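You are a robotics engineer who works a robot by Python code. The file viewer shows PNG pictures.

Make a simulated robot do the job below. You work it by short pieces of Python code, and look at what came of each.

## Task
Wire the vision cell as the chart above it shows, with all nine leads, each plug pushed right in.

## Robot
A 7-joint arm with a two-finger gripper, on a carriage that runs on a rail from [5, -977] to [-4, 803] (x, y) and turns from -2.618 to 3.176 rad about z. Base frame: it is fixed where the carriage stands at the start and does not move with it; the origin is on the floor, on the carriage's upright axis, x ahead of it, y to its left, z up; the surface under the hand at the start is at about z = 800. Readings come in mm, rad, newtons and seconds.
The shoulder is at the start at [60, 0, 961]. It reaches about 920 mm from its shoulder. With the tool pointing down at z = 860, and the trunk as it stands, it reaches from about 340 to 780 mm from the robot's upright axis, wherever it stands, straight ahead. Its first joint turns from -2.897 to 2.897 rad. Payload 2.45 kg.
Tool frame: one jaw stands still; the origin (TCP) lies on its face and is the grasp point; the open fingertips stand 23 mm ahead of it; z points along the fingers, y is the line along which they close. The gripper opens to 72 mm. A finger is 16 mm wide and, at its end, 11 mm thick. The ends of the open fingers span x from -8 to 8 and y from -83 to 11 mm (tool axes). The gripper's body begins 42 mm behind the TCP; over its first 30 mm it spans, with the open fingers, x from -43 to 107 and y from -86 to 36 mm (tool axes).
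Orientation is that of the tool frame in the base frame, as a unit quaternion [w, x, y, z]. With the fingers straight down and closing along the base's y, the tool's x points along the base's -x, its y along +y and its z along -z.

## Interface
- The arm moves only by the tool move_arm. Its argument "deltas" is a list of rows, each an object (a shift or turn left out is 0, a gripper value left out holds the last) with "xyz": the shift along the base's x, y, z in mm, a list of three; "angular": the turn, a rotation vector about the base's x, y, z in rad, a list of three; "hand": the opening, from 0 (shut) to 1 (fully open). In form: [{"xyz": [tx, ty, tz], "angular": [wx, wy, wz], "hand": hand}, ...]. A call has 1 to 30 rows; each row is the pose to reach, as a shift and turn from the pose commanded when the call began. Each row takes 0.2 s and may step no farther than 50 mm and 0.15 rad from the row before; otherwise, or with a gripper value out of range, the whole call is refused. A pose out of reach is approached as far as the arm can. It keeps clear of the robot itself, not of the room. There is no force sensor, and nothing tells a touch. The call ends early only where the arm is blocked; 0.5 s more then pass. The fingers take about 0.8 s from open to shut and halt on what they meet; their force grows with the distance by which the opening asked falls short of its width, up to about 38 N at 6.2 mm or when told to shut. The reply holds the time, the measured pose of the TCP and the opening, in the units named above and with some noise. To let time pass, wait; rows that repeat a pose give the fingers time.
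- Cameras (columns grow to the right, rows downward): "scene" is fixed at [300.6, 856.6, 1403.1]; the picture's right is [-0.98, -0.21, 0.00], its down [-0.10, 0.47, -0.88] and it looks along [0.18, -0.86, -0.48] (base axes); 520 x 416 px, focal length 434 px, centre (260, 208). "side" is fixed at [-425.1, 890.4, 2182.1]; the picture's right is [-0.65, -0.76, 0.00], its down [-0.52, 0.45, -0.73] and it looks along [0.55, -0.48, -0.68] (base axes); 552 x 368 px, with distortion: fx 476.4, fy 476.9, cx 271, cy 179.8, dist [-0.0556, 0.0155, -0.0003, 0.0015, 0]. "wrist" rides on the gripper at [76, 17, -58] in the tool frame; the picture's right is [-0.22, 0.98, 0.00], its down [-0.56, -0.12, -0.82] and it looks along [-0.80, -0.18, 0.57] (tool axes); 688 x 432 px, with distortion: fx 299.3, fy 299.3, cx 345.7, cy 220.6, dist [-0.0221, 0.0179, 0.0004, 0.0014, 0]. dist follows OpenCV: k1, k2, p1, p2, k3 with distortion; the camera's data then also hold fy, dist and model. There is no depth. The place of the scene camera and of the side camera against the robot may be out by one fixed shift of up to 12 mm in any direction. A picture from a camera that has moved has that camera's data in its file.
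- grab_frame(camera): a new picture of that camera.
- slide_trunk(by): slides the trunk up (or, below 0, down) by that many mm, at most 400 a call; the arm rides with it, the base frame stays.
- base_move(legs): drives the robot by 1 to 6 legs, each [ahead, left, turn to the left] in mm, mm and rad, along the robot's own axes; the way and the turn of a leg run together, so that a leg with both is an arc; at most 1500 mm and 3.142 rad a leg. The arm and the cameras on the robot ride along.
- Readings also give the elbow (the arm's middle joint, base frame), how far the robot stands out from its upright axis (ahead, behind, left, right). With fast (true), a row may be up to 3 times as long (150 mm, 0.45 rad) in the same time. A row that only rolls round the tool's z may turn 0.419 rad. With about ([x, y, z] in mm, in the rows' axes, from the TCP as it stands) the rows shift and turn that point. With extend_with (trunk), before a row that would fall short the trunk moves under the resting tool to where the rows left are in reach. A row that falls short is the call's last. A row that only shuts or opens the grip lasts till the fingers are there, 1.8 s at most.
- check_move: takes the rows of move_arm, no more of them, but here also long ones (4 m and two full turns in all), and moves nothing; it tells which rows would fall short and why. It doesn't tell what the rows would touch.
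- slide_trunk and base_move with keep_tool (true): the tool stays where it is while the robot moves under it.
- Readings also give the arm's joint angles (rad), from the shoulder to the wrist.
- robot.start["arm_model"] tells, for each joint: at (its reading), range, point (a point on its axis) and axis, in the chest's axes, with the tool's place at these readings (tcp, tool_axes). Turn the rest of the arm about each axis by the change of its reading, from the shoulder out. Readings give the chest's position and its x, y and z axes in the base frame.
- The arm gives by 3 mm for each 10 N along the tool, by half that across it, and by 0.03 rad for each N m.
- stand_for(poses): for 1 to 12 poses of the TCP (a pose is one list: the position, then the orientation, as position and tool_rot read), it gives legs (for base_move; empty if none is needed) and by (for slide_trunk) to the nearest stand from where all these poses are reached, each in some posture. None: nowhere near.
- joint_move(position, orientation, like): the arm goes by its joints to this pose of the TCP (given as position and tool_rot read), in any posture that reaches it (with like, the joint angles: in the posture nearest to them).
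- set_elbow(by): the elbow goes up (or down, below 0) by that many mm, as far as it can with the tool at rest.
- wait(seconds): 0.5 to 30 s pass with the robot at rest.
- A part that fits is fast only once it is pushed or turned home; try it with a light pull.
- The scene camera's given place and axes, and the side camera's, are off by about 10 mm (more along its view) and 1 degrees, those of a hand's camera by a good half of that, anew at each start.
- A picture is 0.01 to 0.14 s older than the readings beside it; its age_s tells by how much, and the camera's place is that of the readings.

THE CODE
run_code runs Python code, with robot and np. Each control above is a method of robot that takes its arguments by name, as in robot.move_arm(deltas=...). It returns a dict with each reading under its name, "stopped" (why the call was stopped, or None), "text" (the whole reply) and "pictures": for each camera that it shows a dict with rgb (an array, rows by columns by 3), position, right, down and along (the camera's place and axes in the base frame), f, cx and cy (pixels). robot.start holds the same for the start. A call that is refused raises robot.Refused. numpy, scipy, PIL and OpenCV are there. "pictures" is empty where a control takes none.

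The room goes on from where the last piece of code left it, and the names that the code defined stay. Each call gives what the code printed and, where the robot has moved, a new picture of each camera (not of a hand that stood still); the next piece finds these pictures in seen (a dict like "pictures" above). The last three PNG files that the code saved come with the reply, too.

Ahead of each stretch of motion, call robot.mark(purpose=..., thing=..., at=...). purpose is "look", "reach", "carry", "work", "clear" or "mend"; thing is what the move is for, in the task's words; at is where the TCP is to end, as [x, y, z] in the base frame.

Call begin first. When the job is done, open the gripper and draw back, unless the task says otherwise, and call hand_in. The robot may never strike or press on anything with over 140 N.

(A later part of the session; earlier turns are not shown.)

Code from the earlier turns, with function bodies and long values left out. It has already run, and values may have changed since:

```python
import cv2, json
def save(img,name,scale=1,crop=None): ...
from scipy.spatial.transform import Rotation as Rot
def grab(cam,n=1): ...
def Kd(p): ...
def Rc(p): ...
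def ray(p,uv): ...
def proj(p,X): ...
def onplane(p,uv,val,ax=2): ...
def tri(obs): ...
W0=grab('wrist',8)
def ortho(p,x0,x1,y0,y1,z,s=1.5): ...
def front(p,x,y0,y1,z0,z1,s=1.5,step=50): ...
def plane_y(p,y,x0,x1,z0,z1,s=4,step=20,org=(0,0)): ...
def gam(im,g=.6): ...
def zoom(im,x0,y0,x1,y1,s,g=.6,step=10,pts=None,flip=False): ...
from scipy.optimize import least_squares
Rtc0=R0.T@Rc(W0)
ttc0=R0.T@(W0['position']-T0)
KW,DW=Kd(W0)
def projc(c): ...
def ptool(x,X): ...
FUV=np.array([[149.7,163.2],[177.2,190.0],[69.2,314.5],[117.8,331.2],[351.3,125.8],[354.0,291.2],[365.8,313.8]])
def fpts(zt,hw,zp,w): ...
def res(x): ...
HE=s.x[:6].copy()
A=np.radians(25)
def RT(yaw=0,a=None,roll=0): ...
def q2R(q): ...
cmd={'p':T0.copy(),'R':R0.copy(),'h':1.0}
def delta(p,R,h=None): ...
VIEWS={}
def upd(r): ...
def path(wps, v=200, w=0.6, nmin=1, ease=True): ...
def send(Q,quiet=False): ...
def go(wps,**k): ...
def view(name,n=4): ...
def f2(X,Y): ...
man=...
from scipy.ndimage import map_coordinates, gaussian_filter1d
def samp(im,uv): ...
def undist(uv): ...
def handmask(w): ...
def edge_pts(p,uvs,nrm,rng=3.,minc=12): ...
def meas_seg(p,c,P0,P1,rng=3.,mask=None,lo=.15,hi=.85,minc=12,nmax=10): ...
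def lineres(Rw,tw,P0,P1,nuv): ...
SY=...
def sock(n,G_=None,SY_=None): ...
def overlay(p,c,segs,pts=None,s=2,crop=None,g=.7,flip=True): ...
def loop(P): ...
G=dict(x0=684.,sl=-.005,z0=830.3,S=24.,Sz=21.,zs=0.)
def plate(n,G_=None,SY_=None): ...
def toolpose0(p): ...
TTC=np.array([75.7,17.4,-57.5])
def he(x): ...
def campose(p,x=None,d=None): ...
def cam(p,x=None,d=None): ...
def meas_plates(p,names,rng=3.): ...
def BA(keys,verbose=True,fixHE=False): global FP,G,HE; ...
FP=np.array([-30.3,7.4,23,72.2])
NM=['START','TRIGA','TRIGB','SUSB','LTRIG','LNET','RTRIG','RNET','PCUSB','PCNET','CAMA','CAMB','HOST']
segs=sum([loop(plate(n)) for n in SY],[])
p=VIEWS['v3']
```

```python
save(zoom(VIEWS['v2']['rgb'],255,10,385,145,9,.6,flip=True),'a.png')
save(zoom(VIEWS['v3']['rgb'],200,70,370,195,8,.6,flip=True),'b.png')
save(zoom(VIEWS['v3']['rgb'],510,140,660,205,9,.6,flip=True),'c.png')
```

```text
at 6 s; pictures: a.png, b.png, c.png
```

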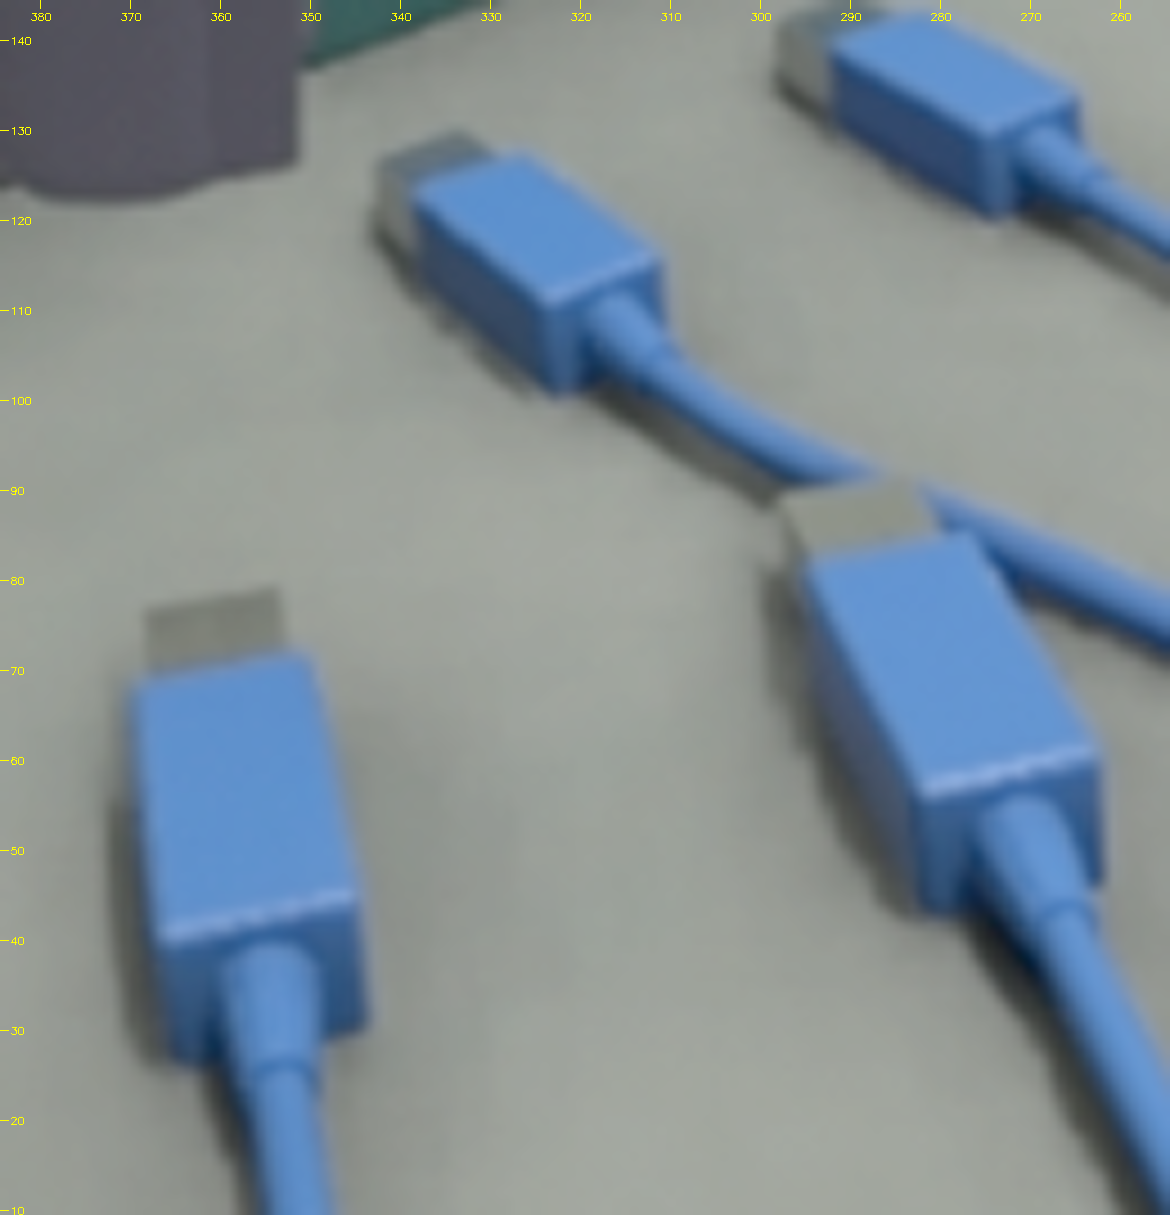

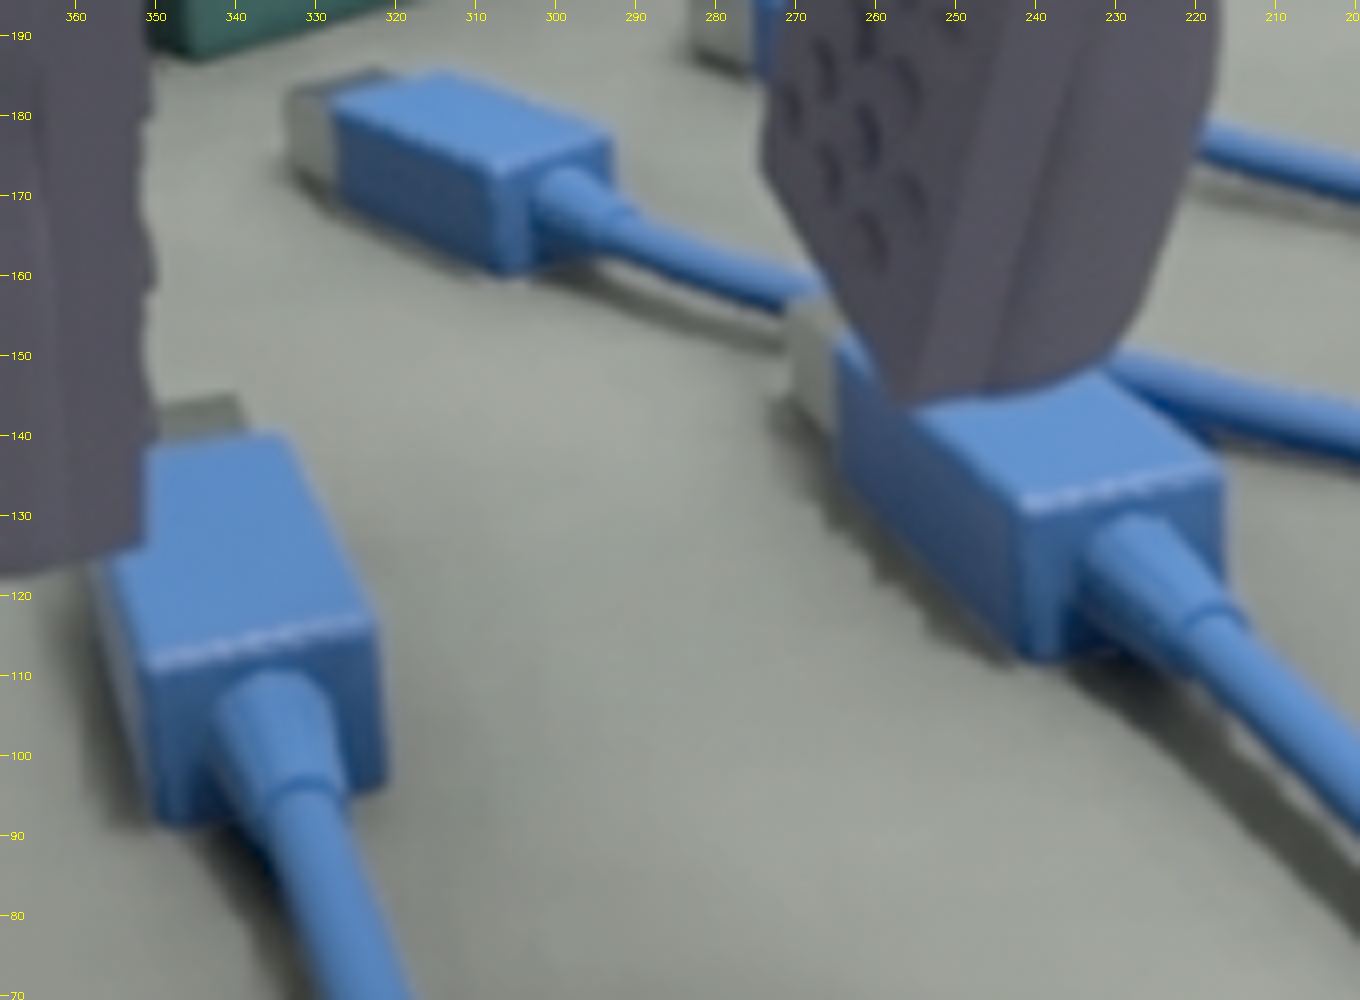

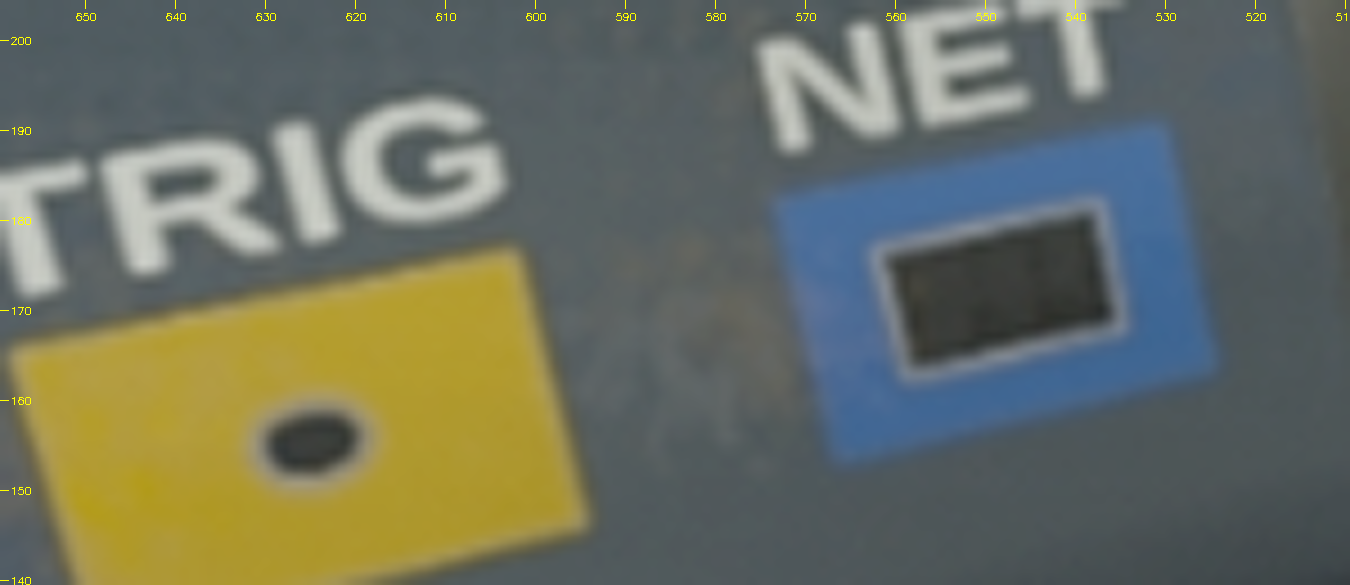

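```python
def fz(x1,y1,s): return lambda X,Y: np.array([x1-(X+.5)/s-.5,y1-(Y+.5)/s-.5])
def corner(k,D):
    L,Wd,H,NL,NW,NH=D
    if k[0]=='n': return np.array([NL,NW/2*(1 if k[2]=='L' else -1),NH/2*(1 if k[1]=='T' else -1)])
    return np.array([0 if k[1]=='F' else -L,Wd/2*(1 if k[2]=='L' else -1),H/2*(1 if k[0]=='T' else -1)])
o={('v2','B2L'):dict(TFL=(132,682),TFR=(309,649),TRL=(160,938),TRR=(358,895),BRL=(172,1068),BRR=(370,1027),nTL=(143,607),nTR=(278,587)),
('v2','B2R'):dict(TFL=(803,562),TFR=(972,531),TRL=(918,790),TRR=(1101,749),BRL=(922,918),BRR=(1105,882),nTL=(779,494),nTR=(912,477)),
('v2','B3L'):dict(TFL=(411,187),TFR=(521,150),TRL=(545,302),TRR=(665,255),BRL=(548,400),BFL=(417,275),nTL=(377,160),nTR=(459,128)),
('v3','B2L'):dict(TFR=(286,431),TRL=(147,666),TRR=(377,617),BRL=(155,830),BRR=(388,785),nTR=(236,393)),
('v3','B2R'):dict(TFL=(833,342),BFL=(838,472),TRL=(1020,503),TRR=(1225,469),BRL=(1018,665),nTL=(787,299),nBL=(790,393)),
('v3','B3L'):dict(TFL=(330,100),TFR=(447,69),TRL=(492,166),TRR=(613,137),BRL=(492,278),BFL=(335,202),nTL=(285,92),nTR=(378,67),nBL=(288,168))}
F={'v2':fz(385,145,9),'v3':fz(370,195,8)}; pn=['B2L','B2R','B3L']
def Rz(a): return Rot.from_euler('z',a,degrees=True).as_matrix()
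def res(x):
    out=[]
    for (v,n),cs in o.items():
        i=pn.index(n); q=x[7+3*i:10+3*i]; c=cam(VIEWS[v])
        for k,uv in cs.items(): out.append(proj(c,Rz(q[2])@corner(k,x[:6])+[q[0],q[1],x[6]+x[2]/2])[0]-F[v](*uv))
    return np.concatenate(out)
s=least_squares(res,[30,15,12,10,12,8,800,580,-282,-24,555,-333,-24,632,-342,0]); print(s.x.round(2)); print(s.fun.round(1).reshape(-1,2).T)
print(np.sqrt(np.diag(np.linalg.inv(s.jac.T@s.jac))).round(2)*.4)
c=cam(VIEWS['v3'])
print('device foot',onplane(c,[f2(48,674),f2(367,584),f2(428,563),f2(683,489)],G['x0'],0))
print('device top',onplane(c,[f2(320,345),f2(383,292),f2(843,304)],G['x0'],0))
f=fz(660,205,9); print('hole',onplane(c,[f(882,255),f(1093,211),f(1116,319),f(913,367),f(868,244),f(1105,197),f(1131,331),f(903,383),f(262,447),f(362,437),f(314,410),f(310,475)],G['x0'],0).round(1))
```

```text
[  27.34   14.34   10.83   10.97   11.79    7.85  800.52  583.73 -280.23
  -24.85  560.09 -330.95  -25.2   636.34 -342.25   -5.53]
[[-0.2 -0.1  0.1 -0.1 -0.4 -0.3  0.  -0.2 -0.1  0.4  0.2 -0.1 -0.2 -0.3
  -0.2  0.2  0.1 -0.2  0.3  0.3 -0.3 -0.2  0.4 -0.6  0.6  0.8  0.1 -0.4
  -0.2  0.   0.2  0.1  0.4  0.  -0.4 -0.1 -0.3  0.2  0.3  0.4  0.1 -0.6
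  -0.2  0.1  0.2 -0.3]
 [-0.1 -0.2  0.2 -0.3  0.  -0.1 -0.4  0.1  0.2  0.   0.1 -0.5  0.1  0.2
  -0.2  0.5 -0.3  0.   0.2  0.1  0.2 -0.7  0.1  0.   0.1  0.3 -0.5  0.2
   0.1  0.3  0.4 -0.4 -0.3  0.1  0.2 -0.2 -0.1 -0.3 -0.3 -0.4  0.5 -0.4
  -0.2  0.3  0.2  0.9]]
[0.172 0.1   0.104 0.236 0.2   0.236 0.2   0.288 0.176 0.228 0.248 0.252
 0.252 0.384 0.284 0.348]
device foot [[ 687.37850933 -129.4886518   801.5147604 ]
 [ 687.37850933 -210.97587453  800.39282138]
 [ 687.37850933 -232.3706803   801.64027607]
 [ 687.37850933 -351.82699937  801.68624386]]
device top [[ 687.37850933 -211.203336    887.23797091]
 [ 687.37850933 -233.46353145  903.59615328]
 [ 687.37850933 -474.81419514  883.19087556]]
hole [[ 687.4 -182.8  836.2]
 [ 687.4 -195.9  836.1]
 [ 687.4 -195.9  827.5]
 [ 687.4 -183.1  827.4]
 [ 687.4 -182.2  837.2]
 [ 687.4 -196.9  837. ]
 [ 687.4 -196.7  826.3]
 [ 687.4 -182.3  826.4]
 [ 687.4 -148.7  832.1]
 [ 687.4 -153.5  831.3]
 [ 687.4 -151.6  833.8]
 [ 687.4 -150.6  829.6]]
at 6 s; pictures: none, as the robot has not moved
```

```python
DIM={'blue':np.array([27.3,14.3,10.85,11.,11.8,7.9])}
ZT=800.7
def grasp_pose(xy,yaw,Wd,front=24.,gap=1.5,clear=1.5,a=None):
    aa=A if a is None else np.radians(a)
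    p=np.array([xy[0],xy[1],0])+Rz(yaw)@np.array([-front,Wd/2+gap,0]); p[2]=ZT+clear+23*np.cos(aa)+8*np.sin(aa)
    return p,RT(yaw,a)
def boxsegs(Rp,tp,D):
    L,Wd,H,NL,NW,NH=D; S=[]
    for (xa,xb,w,h,col) in ((-L,0,Wd/2,H/2,(0,255,0)),(0,NL,NW/2,NH/2,(255,255,0))):
        r=[(w,h),(-w,h),(-w,-h),(w,-h)]
        for i in range(4):
            a,b=r[i],r[(i+1)%4]
            S+=[([xa,*a],[xa,*b],col),([xb,*a],[xb,*b],col),([xa,*a],[xb,*a],col)]
    return [(Rp@np.array(a)+tp,Rp@np.array(b)+tp,c) for a,b,c in S]
PL=dict(B2L=(583.73,-280.23,-24.85),B2R=(560.09,-330.95,-25.2),B3L=(636.34,-342.25,-5.53))
q=PL['B2L']; gp,gR=grasp_pose(q[:2],q[2],14.3); print(gp)
robot.mark(purpose='reach',thing='blue lead, first plug (RIGHT CAMERA: NET)',at=gp.round(1).tolist())
r=go([(gp-gR[:,2]*18,gR,.32),(gp,gR,.32)],v=90)
p=view('v4'); meas_plates(p,NM); BA(list(VIEWS))
segs=sum([loop(plate(n)) for n in SY],[])+boxsegs(Rz(q[2]),np.array([q[0],q[1],ZT+5.4]),DIM['blue'])
save(overlay(p,cam(p),segs,s=6,crop=(230,90,440,240)),'a.png')
```

```text
[ 565.58724533 -262.29503546  826.4260252 ]
t 7.3 n 6 pos [ 565.9 -262.3  826.7] err [ 0.3 -0.   0.3] rot err [3.2 2.3 2.8] w 23.2 stopped None
HE [-3.70000e-03  5.20000e-03 -5.00000e-04 -1.05261e+01 -6.64690e+00
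  4.31040e+00] sd [0.002  0.0033 0.0019 0.7108 0.2417 0.9541] FP [-30.15   7.37  23.07  72.36]
{'x0': (np.float64(687.3916), np.float64(1.5477)), 'sl': (np.float64(0.002), np.float64(0.0038)), 'z0': (np.float64(831.5761), np.float64(0.8856)), 'S': (np.float64(24.4177), np.float64(0.061)), 'Sz': (np.float64(20.55), np.float64(0.0633)), 'zs': (np.float64(-0.0009), np.float64(0.0014))}
{'RING': 438, 'BAR': 349, 'SENS': 272, 'LIGHTA': 205, 'LIGHTB': 167, 'START': np.float64(130.69), 'TRIGA': np.float64(92.16), 'TRIGB': np.float64(54.1), 'SUSB': np.float64(15.82), 'LTRIG': np.float64(-49.59), 'LNET': np.float64(-87.46), 'RTRIG': np.float64(-151.88), 'RNET': np.float64(-190.08), 'PCUSB': np.float64(-263.39), 'PCNET': np.float64(-301.38), 'CAMA': np.float64(-377.3), 'CAMB': np.float64(-415.17), 'HOST': np.float64(-452.85)}
finger [-0.3 -0.  -0.1 -0.1 -0.1  0.7  0.6 -0.8 -0.3 -0.1  0.2  0.4 -0.1 -0.3]
v0 230 med 0.19 d [ 1.52 -1.3  -1.29 -0.15  0.08  0.02]
v1 155 med 0.22 d [ 0.11  0.76 -0.84 -0.41 -0.23 -0.33]
v2 207 med 0.08 d [ 0.43  0.19 -1.07 -0.08 -0.19 -0.07]
v3 198 med 0.09 d [-0.85 -0.06  2.03  0.18  0.24  0.16]
v4 148 med 0.12 d [-0.69 -0.06  1.22  0.67  0.09  0.17]
at 7 s; pictures: scene, wrist, side, a.png
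```

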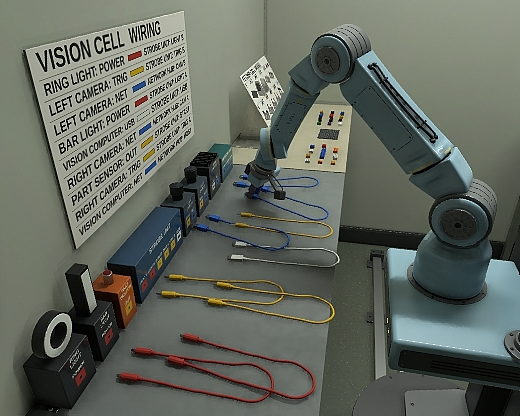

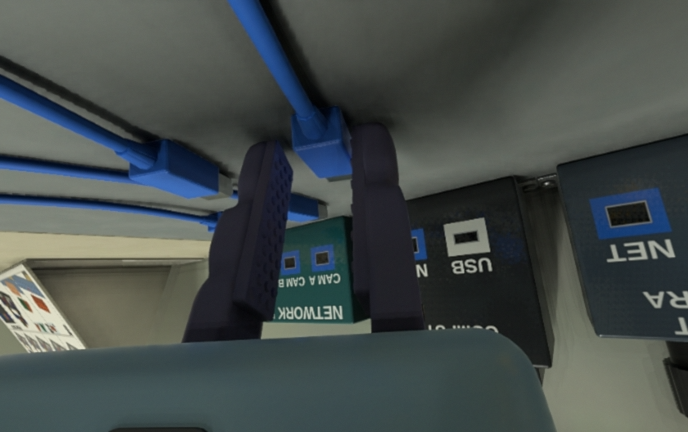

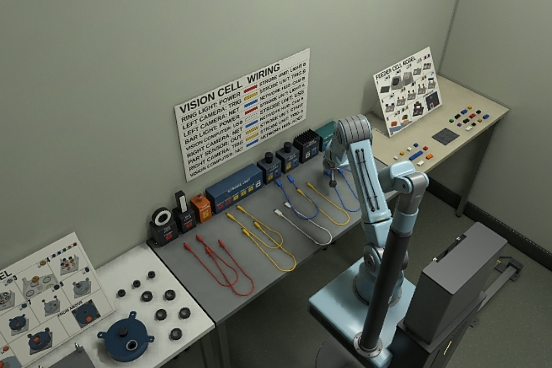

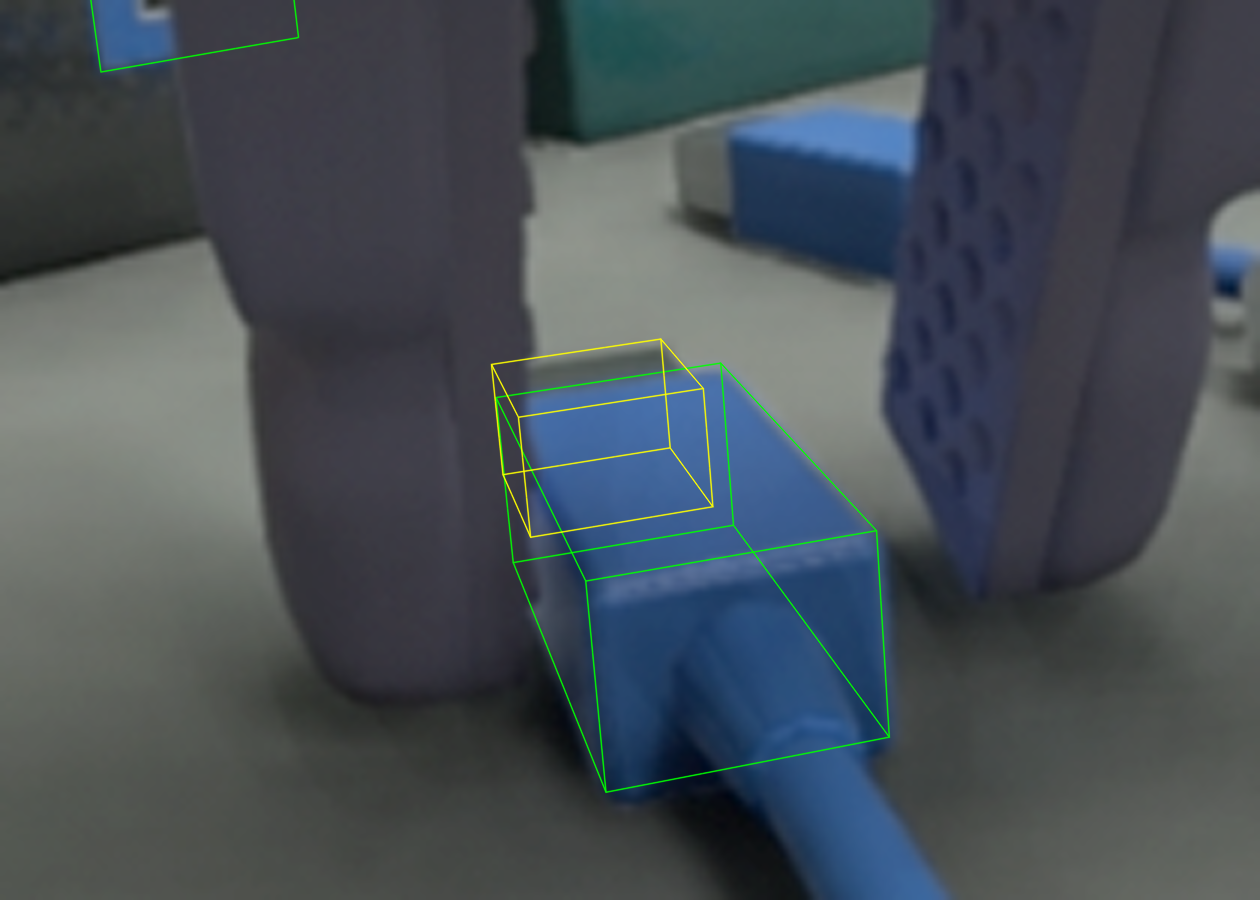

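```python
def hand(h,n=1):
    q=np.r_[cmd['p'],0,0,0,h]; return send([q]*n)
hand(0)
p=view('v5'); save(zoom(p['rgb'],250,90,420,220,7,.6,flip=True),'a.png')
OFF=np.array([24,-7.15,-20.4])   # plug front centre from the TCP, level axes
def ins_pos(n,off,d):
    # TCP place that puts the body's front d mm before the face
    return sock(n)-off-[d,0,0]
tp=ins_pos('RNET',OFF,11+9); print(tp)
robot.mark(purpose='carry',thing='blue lead, first plug to RIGHT CAMERA: NET',at=tp.round(1).tolist())
r=go([(cmd['p']+[2,3,22],RT(-22),None),(tp+[-22,-6,2],RT(-3),None),(tp,RT(0),None)],v=160)
p=view('v6')
save(zoom(p['rgb'],250,90,420,220,7,.6,flip=True),'b.png')
```

```text
t 8.1 n 1 pos [ 565.8 -262.4  826.8] err [ 0.2 -0.1  0.4] rot err [2.8 2.4 4.7] w 13.7 stopped None
[ 643.01366598 -182.93321159  852.13797034]
t 10.0 n 7 pos [ 642.6 -182.6  853.2] err [-0.4  0.3  1.1] rot err [ 0.9  3.1 -3.9] w 13.7 stopped None
at 10 s; pictures: scene, wrist, side, a.png, b.png
```

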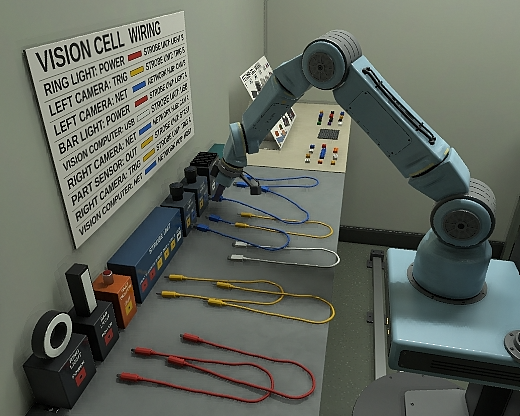

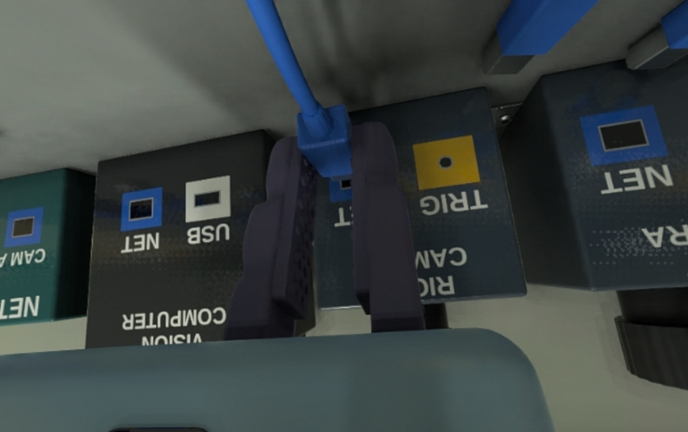

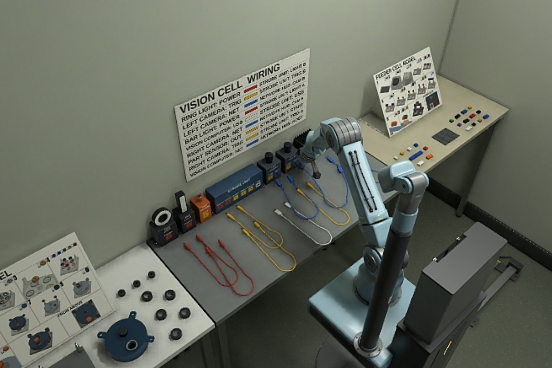

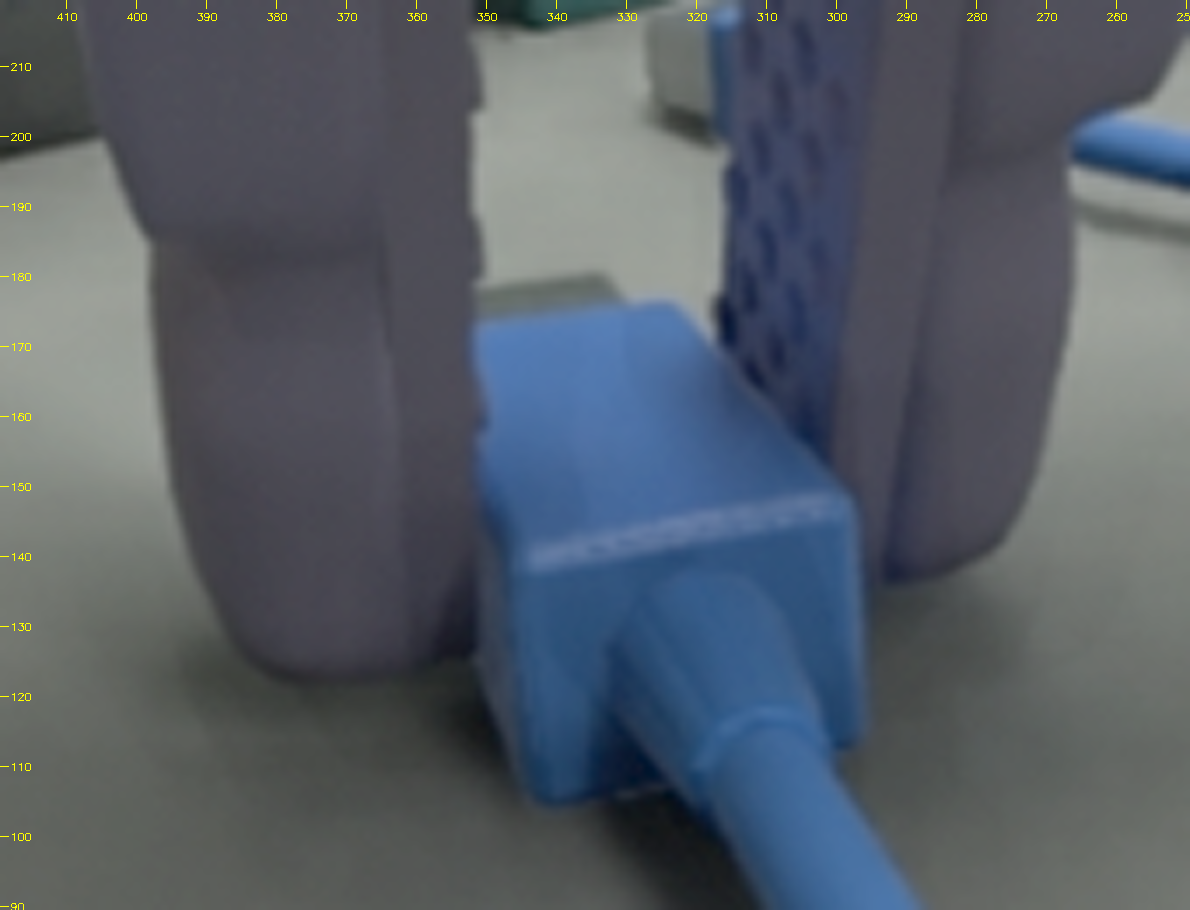

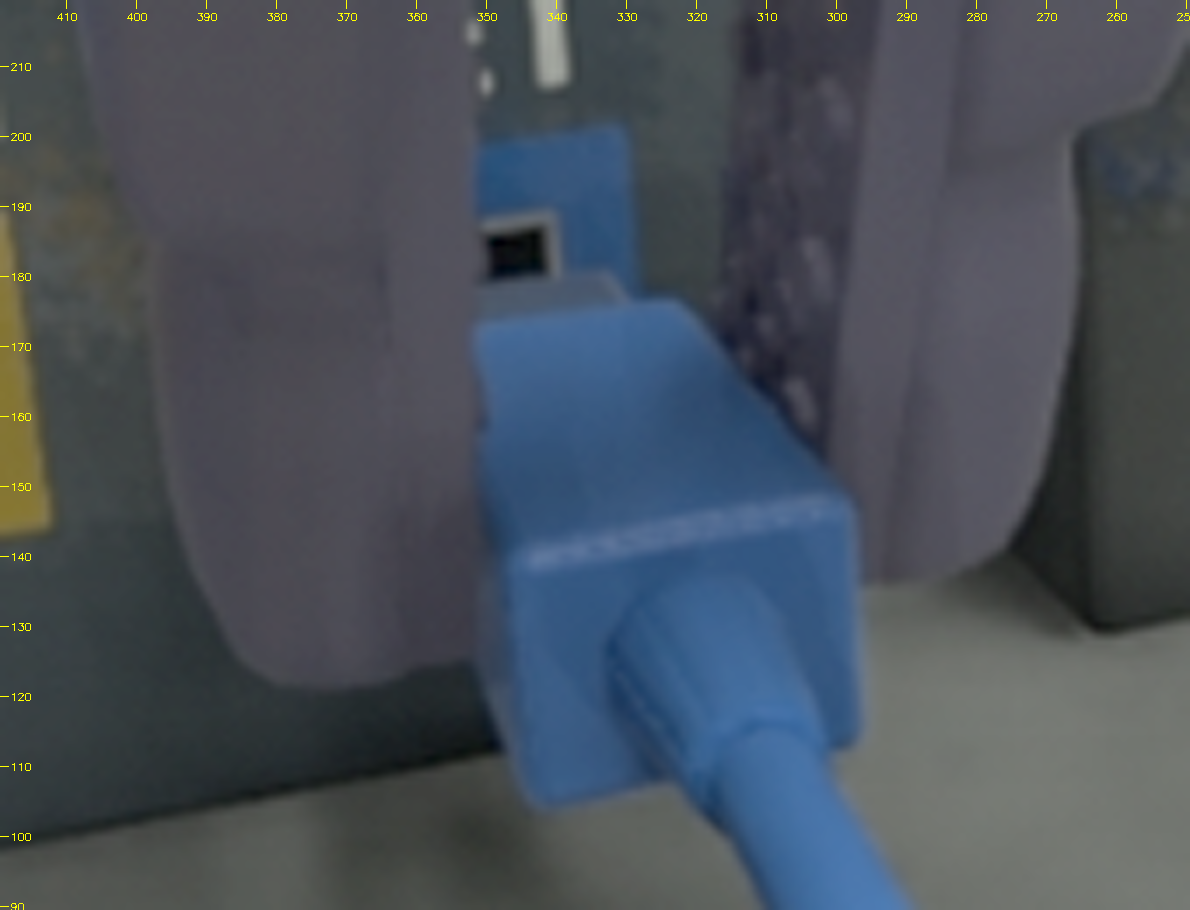

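```python
def box_edges(D,cl,rr=.8,nose=True):
    # silhouette edges as (P0,P1,r,outward); cl = camera in plug frame
    L,Wd,H,NL,NW,NH=D; E=[]
    for lo,hi,r,isn in ((np.array([-L,-Wd/2,-H/2]),np.array([0,Wd/2,H/2]),rr,0),(np.array([0,-NW/2,-NH/2]),np.array([NL,NW/2,NH/2]),.15,1)):
        if isn and not nose: continue
        for ax in range(3):
            a,b=[k for k in range(3) if k!=ax]
            for sa in (0,1):
                for sb in (0,1):
                    va=cl[a]>hi[a] if sa else cl[a]<lo[a]; vb=cl[b]>hi[b] if sb else cl[b]<lo[b]
                    if va==vb: continue
                    if isn and ((a==0 and not sa) or (b==0 and not sb)): continue
                    P0=np.zeros(3);n=np.zeros(3)
                    P0[a]=hi[a]-r if sa else lo[a]+r; P0[b]=hi[b]-r if sb else lo[b]+r; n[a]=2*sa-1;n[b]=2*sb-1
                    P1=P0.copy();P0[ax]=lo[ax]+r;P1[ax]=hi[ax]-r
                    E.append((P0,P1,r,n,isn,(ax,sa,sb)))
    return E
def hull(c,X):
    return cv2.convexHull(proj(c,X).astype(np.float32))
def inside(h,uv,m=0): return np.array([cv2.pointPolygonTest(h,(float(u),float(v)),True)>-m for u,v in uv],bool)
FIXM=np.zeros((432,688),np.uint8); cv2.fillPoly(FIXM,[np.array([[348,123],[384,119],[399,150],[402,185],[412,215],[428,328],[490,324],[530,350],[562,432],[0,432],[0,350],[368,330],[350,295]],np.int32)],1)
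def tang(c,Rp,tp,e):
    P0=Rp@e[0]+tp;P1=Rp@e[1]+tp; m=np.cross(P1-P0,P0-c['position']); m/=np.linalg.norm(m); sg=np.sign(m@(Rp@e[3])); m*=sg
    return P0+e[2]*m,P1+e[2]*m,sg
def meas_box(p,Rp,tp,D,rng=3.,held=False,minc=9):
    c=cam(p); cl=Rp.T@(c['position']-tp); mask=FIXM if held else handmask(p['w']); L,Wd,H=D[:3]
    an=np.linspace(0,6.28,12)
    boot=hull(c,np.array([[x,r*np.cos(a),r*np.sin(a)] for x,r in ((-L,4.),(-L-14,3.4)) for a in an])@Rp.T+tp)
    body=hull(c,np.array([[x,y,z] for x in(0,-L) for y in(-Wd/2,Wd/2) for z in(-H/2,H/2)])@Rp.T+tp)
    obs=[]
    for e in box_edges(D,cl):
        P0,P1,sg=tang(c,Rp,tp,e); uv=meas_seg(p,c,P0,P1,min(rng,2.25) if e[4] else rng,mask,.08,.92,minc,12)
        if len(uv): uv=uv[~inside(boot,uv,2)]
        if len(uv) and e[4]: uv=uv[~inside(body,uv,1.5)]
        if len(uv): obs.append((e,sg,uv,undist(uv)))
    return obs
def edge_res(c,Rp,tp,e,sg,nuv):
    P0=Rp@e[0]+tp-c['position'];P1=Rp@e[1]+tp-c['position']; Rw=np.array([c['right'],c['down'],c['along']])
    a=Rw@P0;b=Rw@P1; d=np.c_[nuv,np.ones(len(nuv))]; m=np.cross(b-a,d); m/=np.linalg.norm(m,axis=1)[:,None]
    return (-(m@a)*sg-e[2])*299.3/np.linalg.norm((a+b)/2)
def Rypr(x): return Rot.from_euler('ZYX',x,degrees=True).as_matrix()
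def fit_box(ps,x0,D,sig,held=False,rngs=(4,3,2.5),prior=None):
    x=np.array(x0,float); prior=x.copy() if prior is None else np.array(prior,float); cs=[cam(p) for p in ps]
    for rg in rngs:
        O=[meas_box(p,Rypr(x[3:]),x[:3],D,rg,held) for p in ps]
        def res(x):
            Rp=Rypr(x[3:]); return np.concatenate([edge_res(c,Rp,x[:3],e,sg,n)/.3/np.sqrt(max(len(n),3))*1.5 for c,ob in zip(cs,O) for e,sg,uv,n in ob]+[(x-prior)/np.array(sig)])
        s=least_squares(res,x,loss='soft_l1'); x=s.x
    Rp=Rypr(x[3:]); e=np.concatenate([edge_res(c,Rp,x[:3],e,sg,n) for c,ob in zip(cs,O) for e,sg,uv,n in ob])
    return x,O,np.sqrt(np.diag(np.linalg.inv(s.jac.T@s.jac))),np.median(abs(e)),len(e)
def holesegs(n,w=12.9,h=8.7):
    c=sock(n); return [(a,b,(255,0,0)) for a,b in loop([c+[0,sy*w/2,sz*h/2] for sy,sz in((1,1),(-1,1),(-1,-1),(1,-1))])]
def heldmask(p):
    m=np.zeros((432,688),np.uint8); cv2.fillPoly(m,[np.array([[355,183],[315,183],[290,150],[290,100],[240,0],[280,0],[330,95],[355,100]],np.int32)],1); p['xmask']=m
for k in('v5','v6'): heldmask(VIEWS[k]); meas_plates(VIEWS[k],NM)
BA([k for k in VIEWS if k!='v5']); 
for k in VIEWS: meas_plates(VIEWS[k],NM)
BA(list(VIEWS))
x,O,sd,m,n=fit_box([VIEWS[k] for k in('v2','v3','v4')],[583.7,-280.2,805.9,-24.85,0,0],DIM['blue'],[3,3,3,5,1,1]); print(x.round(2),sd.round(2),m,n)
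def tool_off(p,x):
    _,_,R,t=campose(p); Rl=R@RT(0).T; return Rl.T@(x[:3]-t),Rot.from_matrix(Rl.T@Rypr(x[3:])).as_euler('ZYX',degrees=True)
print('v4',tool_off(VIEWS['v4'],x))
def from_off(p,off,ang=(0,0,0)):
    _,_,R,t=campose(p); Rl=R@RT(0).T; return np.r_[t+Rl@off,Rot.from_matrix(Rl@Rypr(ang)).as_euler('ZYX',degrees=True)]
for k,f in(('v5','a.png'),('v6','b.png')):
    p=VIEWS[k]; x,O,sd,m,n=fit_box([p],from_off(p,[23.5,-7.2,-20.9]),DIM['blue'],[1,1,1,1,2,1],True); print(k,x.round(2),sd.round(2),m,n,tool_off(p,x))
    save(overlay(p,cam(p),sum([loop(plate(n)) for n in SY],[])+holesegs('RNET')+boxsegs(Rypr(x[3:]),x[:3],DIM['blue']),np.concatenate([o[2] for o in O[0]]),s=8,crop=(280,90,380,210)),f)
print(sock('RNET'))
```

```text
HE [-2.80000e-03  7.50000e-03 -1.90000e-03 -1.01665e+01 -6.77220e+00
  3.90370e+00] sd [0.0017 0.0021 0.0015 0.532  0.2082 0.7831] FP [-30.39   7.42  23.03  72.52]
{'x0': (np.float64(686.841), np.float64(1.0077)), 'sl': (np.float64(-0.0003), np.float64(0.0025)), 'z0': (np.float64(831.1987), np.float64(0.8107)), 'S': (np.float64(24.471), np.float64(0.0496)), 'Sz': (np.float64(20.5618), np.float64(0.0492)), 'zs': (np.float64(-0.0012), np.float64(0.0013))}
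{'RING': 438, 'BAR': 349, 'SENS': 272, 'LIGHTA': 205, 'LIGHTB': 167, 'START': np.float64(131.86), 'TRIGA': np.float64(93.27), 'TRIGB': np.float64(55.15), 'SUSB': np.float64(16.82), 'LTRIG': np.float64(-48.68), 'LNET': np.float64(-86.77), 'RTRIG': np.float64(-150.96), 'RNET': np.float64(-189.35), 'PCUSB': np.float64(-262.81), 'PCNET': np.float64(-300.88), 'CAMA': np.float64(-376.85), 'CAMB': np.float64(-414.79), 'HOST': np.float64(-452.54)}
finger [-0.3 -0.2 -0.  -0.1 -0.2  0.5  0.6 -0.9 -0.3  0.2  0.3  0.3 -0.2 -0.2]
v0 230 med 0.18 d [ 0.92 -1.54 -1.72 -0.12  0.09  0.01]
v1 155 med 0.23 d [ 0.26  0.33 -0.95 -0.43 -0.28 -0.17]
v2 207 med 0.12 d [ 0.33  0.13 -2.    0.09 -0.   -0.17]
v3 198 med 0.07 d [-0.47  0.13  2.95  0.02  0.14  0.06]
v4 148 med 0.11 d [-0.55  0.31  1.69  0.76  0.12 -0.07]
v6 179 med 0.11 d [-0.61 -0.08  0.47 -0.06 -0.11  0.5 ]
HE [-1.30000e-03  6.90000e-03 -2.50000e-03 -1.02579e+01 -6.75300e+00
  3.79310e+00] sd [0.0016 0.0021 0.0014 0.5372 0.2043 0.7775] FP [-30.41   7.41  23.02  72.54]
{'x0': (np.float64(685.8191), np.float64(1.01)), 'sl': (np.float64(-0.0015), np.float64(0.0025)), 'z0': (np.float64(831.2887), np.float64(0.7544)), 'S': (np.float64(24.3908), np.float64(0.0444)), 'Sz': (np.float64(20.4394), np.float64(0.0437)), 'zs': (np.float64(-0.0003), np.float64(0.0012))}
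{'RING': 438, 'BAR': 349, 'SENS': 272, 'LIGHTA': 205, 'LIGHTB': 167, 'START': np.float64(131.18), 'TRIGA': np.float64(92.68), 'TRIGB': np.float64(54.66), 'SUSB': np.float64(16.43), 'LTRIG': np.float64(-48.94), 'LNET': np.float64(-86.91), 'RTRIG': np.float64(-151.16), 'RNET': np.float64(-189.4), 'PCUSB': np.float64(-262.73), 'PCNET': np.float64(-300.8), 'CAMA': np.float64(-376.75), 'CAMB': np.float64(-414.66), 'HOST': np.float64(-452.41)}
finger [-0.1 -0.2  0.1 -0.1 -0.3  0.4  0.4 -0.9 -0.2  0.3  0.3  0.3 -0.2 -0.2]
v0 228 med 0.19 d [ 1.08 -1.93 -1.24 -0.12  0.1  -0.02]
v1 154 med 0.24 d [-0.04  0.17 -0.57 -0.29 -0.27 -0.22]
v2 207 med 0.1 d [ 0.51  0.   -1.25 -0.1  -0.16 -0.1 ]
v3 197 med 0.06 d [-0.41 -0.01  2.62 -0.11  0.2   0.07]
v4 143 med 0.1 d [-0.16  0.15  1.92  0.41  0.16 -0.05]
v5 115 med 0.11 d [-0.35  0.06  1.09  0.35  0.11  0.02]
v6 192 med 0.11 d [-1.25  0.89 -2.07 -0.   -0.17  0.36]
[ 5.8213e+02 -2.7945e+02  8.0617e+02 -2.4260e+01 -2.5000e-01  1.7100e+00] [0.24 0.15 0.12 0.22 0.31 0.69] 0.3149653901503921 137
v4 (array([ 21.47099193,  -9.26908578, -20.61555626]), array([ 0.35980362, -0.4329728 ,  1.67565426]))
v5 [ 5.8043e+02 -2.7613e+02  8.0722e+02 -2.4280e+01  1.3900e+00  2.6000e-01] [0.35 0.27 0.17 0.29 0.35 0.67] 0.17104793234702514 47 (array([ 18.5997468 ,  -6.77994626, -19.7846863 ]), array([0.36044357, 1.23150074, 0.2444641 ]))
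v6 [ 6.6178e+02 -1.9075e+02  8.3322e+02 -4.3000e-01  3.0000e-01  2.7000e-01] [0.44 0.13 0.17 0.27 0.36 0.71] 0.2555577787417494 48 (array([ 18.91677375,  -7.00485972, -19.83595545]), array([-0.13725402,  0.14152271,  0.30082106]))
[ 686.11178061 -189.40054037  831.34639464]
at 10 s; pictures: a.png, b.png
```

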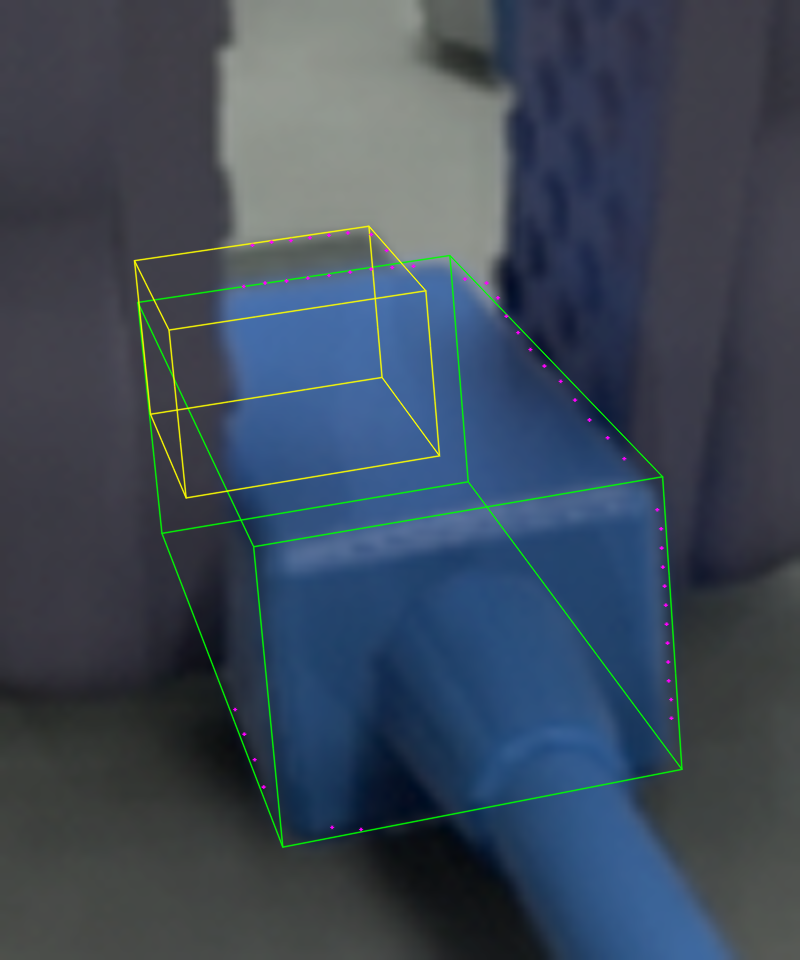

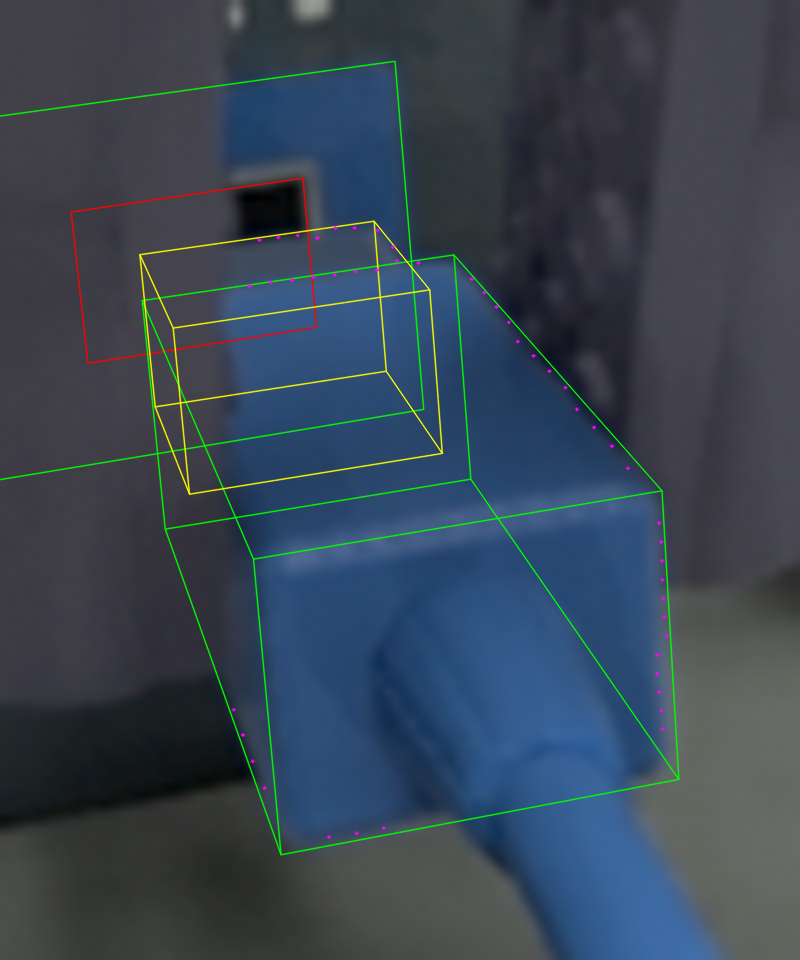

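```python
COL=dict(RING='r',BAR='r',LIGHTA='r',LIGHTB='r',SENS='y',START='y',TRIGA='y',TRIGB='y',LTRIG='y',RTRIG='y',SUSB='w',PCUSB='w',LNET='b',RNET='b',PCNET='b',CAMA='b',CAMB='b',HOST='b')
G.update(br=0.,by=0.,bw=0.,bb=0.)
def BA(keys,verbose=True,fixHE=False):
    global HE,G,FP
    keys=[k for k in keys if len(VIEWS[k].get('obs',[]))]
    names=sorted({o[0] for k in keys for o in VIEWS[k]['obs']}); gk=list(G)
    x0=np.r_[HE,FP,[G[k] for k in gk],[SY[n] for n in names],np.concatenate([VIEWS[k].get('d',np.zeros(6)) for k in keys])]
    ng=10+len(gk); nn=ng+len(names); HE0=HE.copy()
    pk={}
    for k in keys:
        o=VIEWS[k]['obs']
        pk[k]=(np.concatenate([[names.index(a[0])]*len(a[2]) for a in o]),np.concatenate([[a[1]]*len(a[2]) for a in o]),np.concatenate([a[3] for a in o]),np.concatenate([[1/np.sqrt(max(len(a[2]),5))]*len(a[2]) for a in o]))
    def res(x,parts=False):
        G_=dict(zip(gk,x[10:ng])); SY_=dict(zip(names,x[ng:nn])); PL=np.array([plate(n,G_,SY_) for n in names]); out=[]; pr=[]
        B=np.array([G_['b'+COL[n]] for n in names])
        for j,k in enumerate(keys):
            d=x[nn+6*j:nn+6*j+6]; R,t,_,_=campose(VIEWS[k],x[:6],d); ni,ei,nuv,w=pk[k]
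            e=lineres(R,t,PL[ni,ei],PL[ni,(ei+1)%4],nuv)+B[ni]; pr.append(e)
            out+=[e*w/.15,d[:3]/.0015,d[3:]/.4]
        f=(ptool(x[:6],fpts(*x[6:10]))-FUV).ravel()
        out+=[f/.7,x[:3]/.015,x[3:6]/10,[(x[7]-7.5)/.7,(x[8]-23)/.5,(x[9]-72.3)/.7,G_['zs']/.002,G_['br']/.5,G_['by']/.5,G_['bw']/.5,G_['bb']/.5]]
        if fixHE: out+=[(x[:6]-HE0)*1e4]
        return (pr,f) if parts else np.concatenate(out)
    s=least_squares(res,x0,loss='soft_l1',x_scale='jac',max_nfev=25); x=s.x
    HE=x[:6].copy(); FP=x[6:10].copy(); G=dict(zip(gk,map(float,x[10:ng]))); SY.update(zip(names,map(float,x[ng:nn])))
    for j,k in enumerate(keys): VIEWS[k]['d']=x[nn+6*j:nn+6*j+6].copy()
    if verbose:
        sd=np.sqrt(np.diag(np.linalg.pinv(s.jac.T@s.jac))); pr,f=res(x,True)
        print('HE',HE.round(4),'FP',FP.round(2)); print({k:(round(v,4),round(float(q),4)) for (k,v),q in zip(G.items(),sd[10:ng])}); print({n:round(SY[n],2) for n in SY})
        for k,e in list(zip(keys,pr))[-(7 if verbose is True else verbose):]: print(k,len(e),'med',np.median(abs(e)).round(2),'d',(VIEWS[k]['d']*[1e3,1e3,1e3,1,1,1]).round(2))
np.set_printoptions(suppress=True,linewidth=160)
BA(list(VIEWS))
# size of the blue plug from all views of it on the bench
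sets={'B2L':(['v2','v3','v4'],[582.5,-279.6,806.1,-24.6]),'B2R':(['v2','v4'],[559,-330.5,806.1,-25.2]),'B3L':(['v2','v3'],[635.3,-341.8,806.1,-5.5])}
D=np.array([28,14.8,11.3,11,11.8,7.9]); X={k:np.array(v[1]) for k,v in sets.items()}; ks=list(sets)
for it in range(3):
    O={k:[meas_box(VIEWS[v],Rz(X[k][3]),X[k][:3],D,3 if it<2 else 2.25) for v in sets[k][0]] for k in ks}
    cs={v:cam(VIEWS[v]) for v in VIEWS}
    def res(x):
        out=[]
        for i,k in enumerate(ks):
            q=x[8+3*i:11+3*i]; Rp=Rz(q[2]); tp=np.array([q[0],q[1],x[7]])
            for v,ob in zip(sets[k][0],O[k]):
                E={(e[4],e[5]):e for e in box_edges(x[:6],Rz(X[k][3]).T@(cs[v]['position']-X[k][:3]),x[6])}
                for e,sg,uv,n in ob:
                    out.append(edge_res(cs[v],Rp,tp,E.get((e[4],e[5]),e),sg,n)/.3)
        return np.concatenate(out+[[(x[6]-.9)/.2,(x[5]-7.9)/.3]])
    s=least_squares(res,np.r_[D,.8,806.1,np.concatenate([X[k][[0,1,3]] for k in ks])],loss='soft_l1'); D=s.x[:6]
    for i,k in enumerate(ks): X[k]=np.array([s.x[8+3*i],s.x[9+3*i],s.x[7],s.x[10+3*i]])
    print(s.x.round(2),np.median(abs(s.fun))*.3)
print(np.sqrt(np.diag(np.linalg.inv(s.jac.T@s.jac))).round(2))
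ims=[]
for v in('v2','v3','v4'):
    p=VIEWS[v]; c=cam(p); u=proj(c,X['B2L'][:3])[0]
    ims.append(overlay(p,c,[],np.concatenate([o[2] for o in O['B2L'][sets['B2L'][0].index(v)]]),s=6,crop=(u[0]-45,u[1]-65,u[0]+35,u[1]+25)))
save(np.hstack(ims),'a.png')
```

```text
HE [-0.0003  0.0064 -0.0038 -9.7195 -6.629   3.0716] FP [-30.89   7.48  22.99  73.18]
{'x0': (683.3472, 1.1314), 'sl': (-0.0065, 0.0024), 'z0': (831.7322, 0.7561), 'S': (23.8317, 0.068), 'Sz': (19.9019, 0.0662), 'zs': (0.0006, 0.0012), 'br': (-0.0, 0.5), 'by': (0.3751, 0.0473), 'bw': (0.3606, 0.0477), 'bb': (0.4038, 0.0382)}
{'RING': 438, 'BAR': 349, 'SENS': 272, 'LIGHTA': 205, 'LIGHTB': 167, 'START': 130.04, 'TRIGA': 91.78, 'TRIGB': 53.96, 'SUSB': 15.88, 'LTRIG': -49.25, 'LNET': -87.41, 'RTRIG': -151.2, 'RNET': -189.32, 'PCUSB': -262.46, 'PCNET': -300.58, 'CAMA': -376.86, 'CAMB': -415.06, 'HOST': -453.11}
v0 228 med 0.19 d [ 0.25 -0.56  0.31 -0.16 -0.03  0.04]
v1 154 med 0.2 d [-0.81  0.21 -0.58 -0.25 -0.06 -0.16]
v2 207 med 0.13 d [-0.3   0.22 -2.76  0.09  0.06 -0.14]
v3 197 med 0.09 d [-0.48  0.07  1.53 -0.06  0.15  0.12]
v4 143 med 0.09 d [ 0.59  0.09  0.6   0.36  0.09 -0.03]
v5 115 med 0.1 d [ 0.4  -0.02  0.09  0.31  0.    0.04]
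v6 192 med 0.1 d [-0.39  0.08 -0.27 -0.21 -0.25  0.13]
[  27.64   14.78   11.96   11.15   11.71    7.96    0.88  805.69  582.29 -279.85  -24.69  558.57 -330.47  -24.73  634.17 -341.24   -4.93] 0.20533005227884601
[  27.25   14.71   12.42   11.65   11.64    8.21    0.59  805.4   582.19 -279.88  -24.77  558.4  -330.49  -25.34  633.91 -341.21   -4.84] 0.22942769489901688
[  27.18   14.66   12.69   11.66   11.7     8.49    0.55  805.18  582.32 -279.96  -24.66  558.52 -330.71  -25.42  634.15 -341.39   -4.58] 0.21675979784714194
[0.2  0.09 0.17 0.21 0.16 0.18 0.24 0.07 0.15 0.09 0.16 0.13 0.14 0.29 0.22 0.15 0.48]
Traceback (most recent call last):
  File "code18", line 57, in <module>
    save(np.hstack(ims),'a.png')
         ~~~~~~~~~^^^^^
ValueError: all the input array dimensions except for the concatenation axis must match exactly, but along dimension 0, the array at index 0 has size 528 and the array at index 1 has size 540
at 10 s; pictures: none, as the robot has not moved
```

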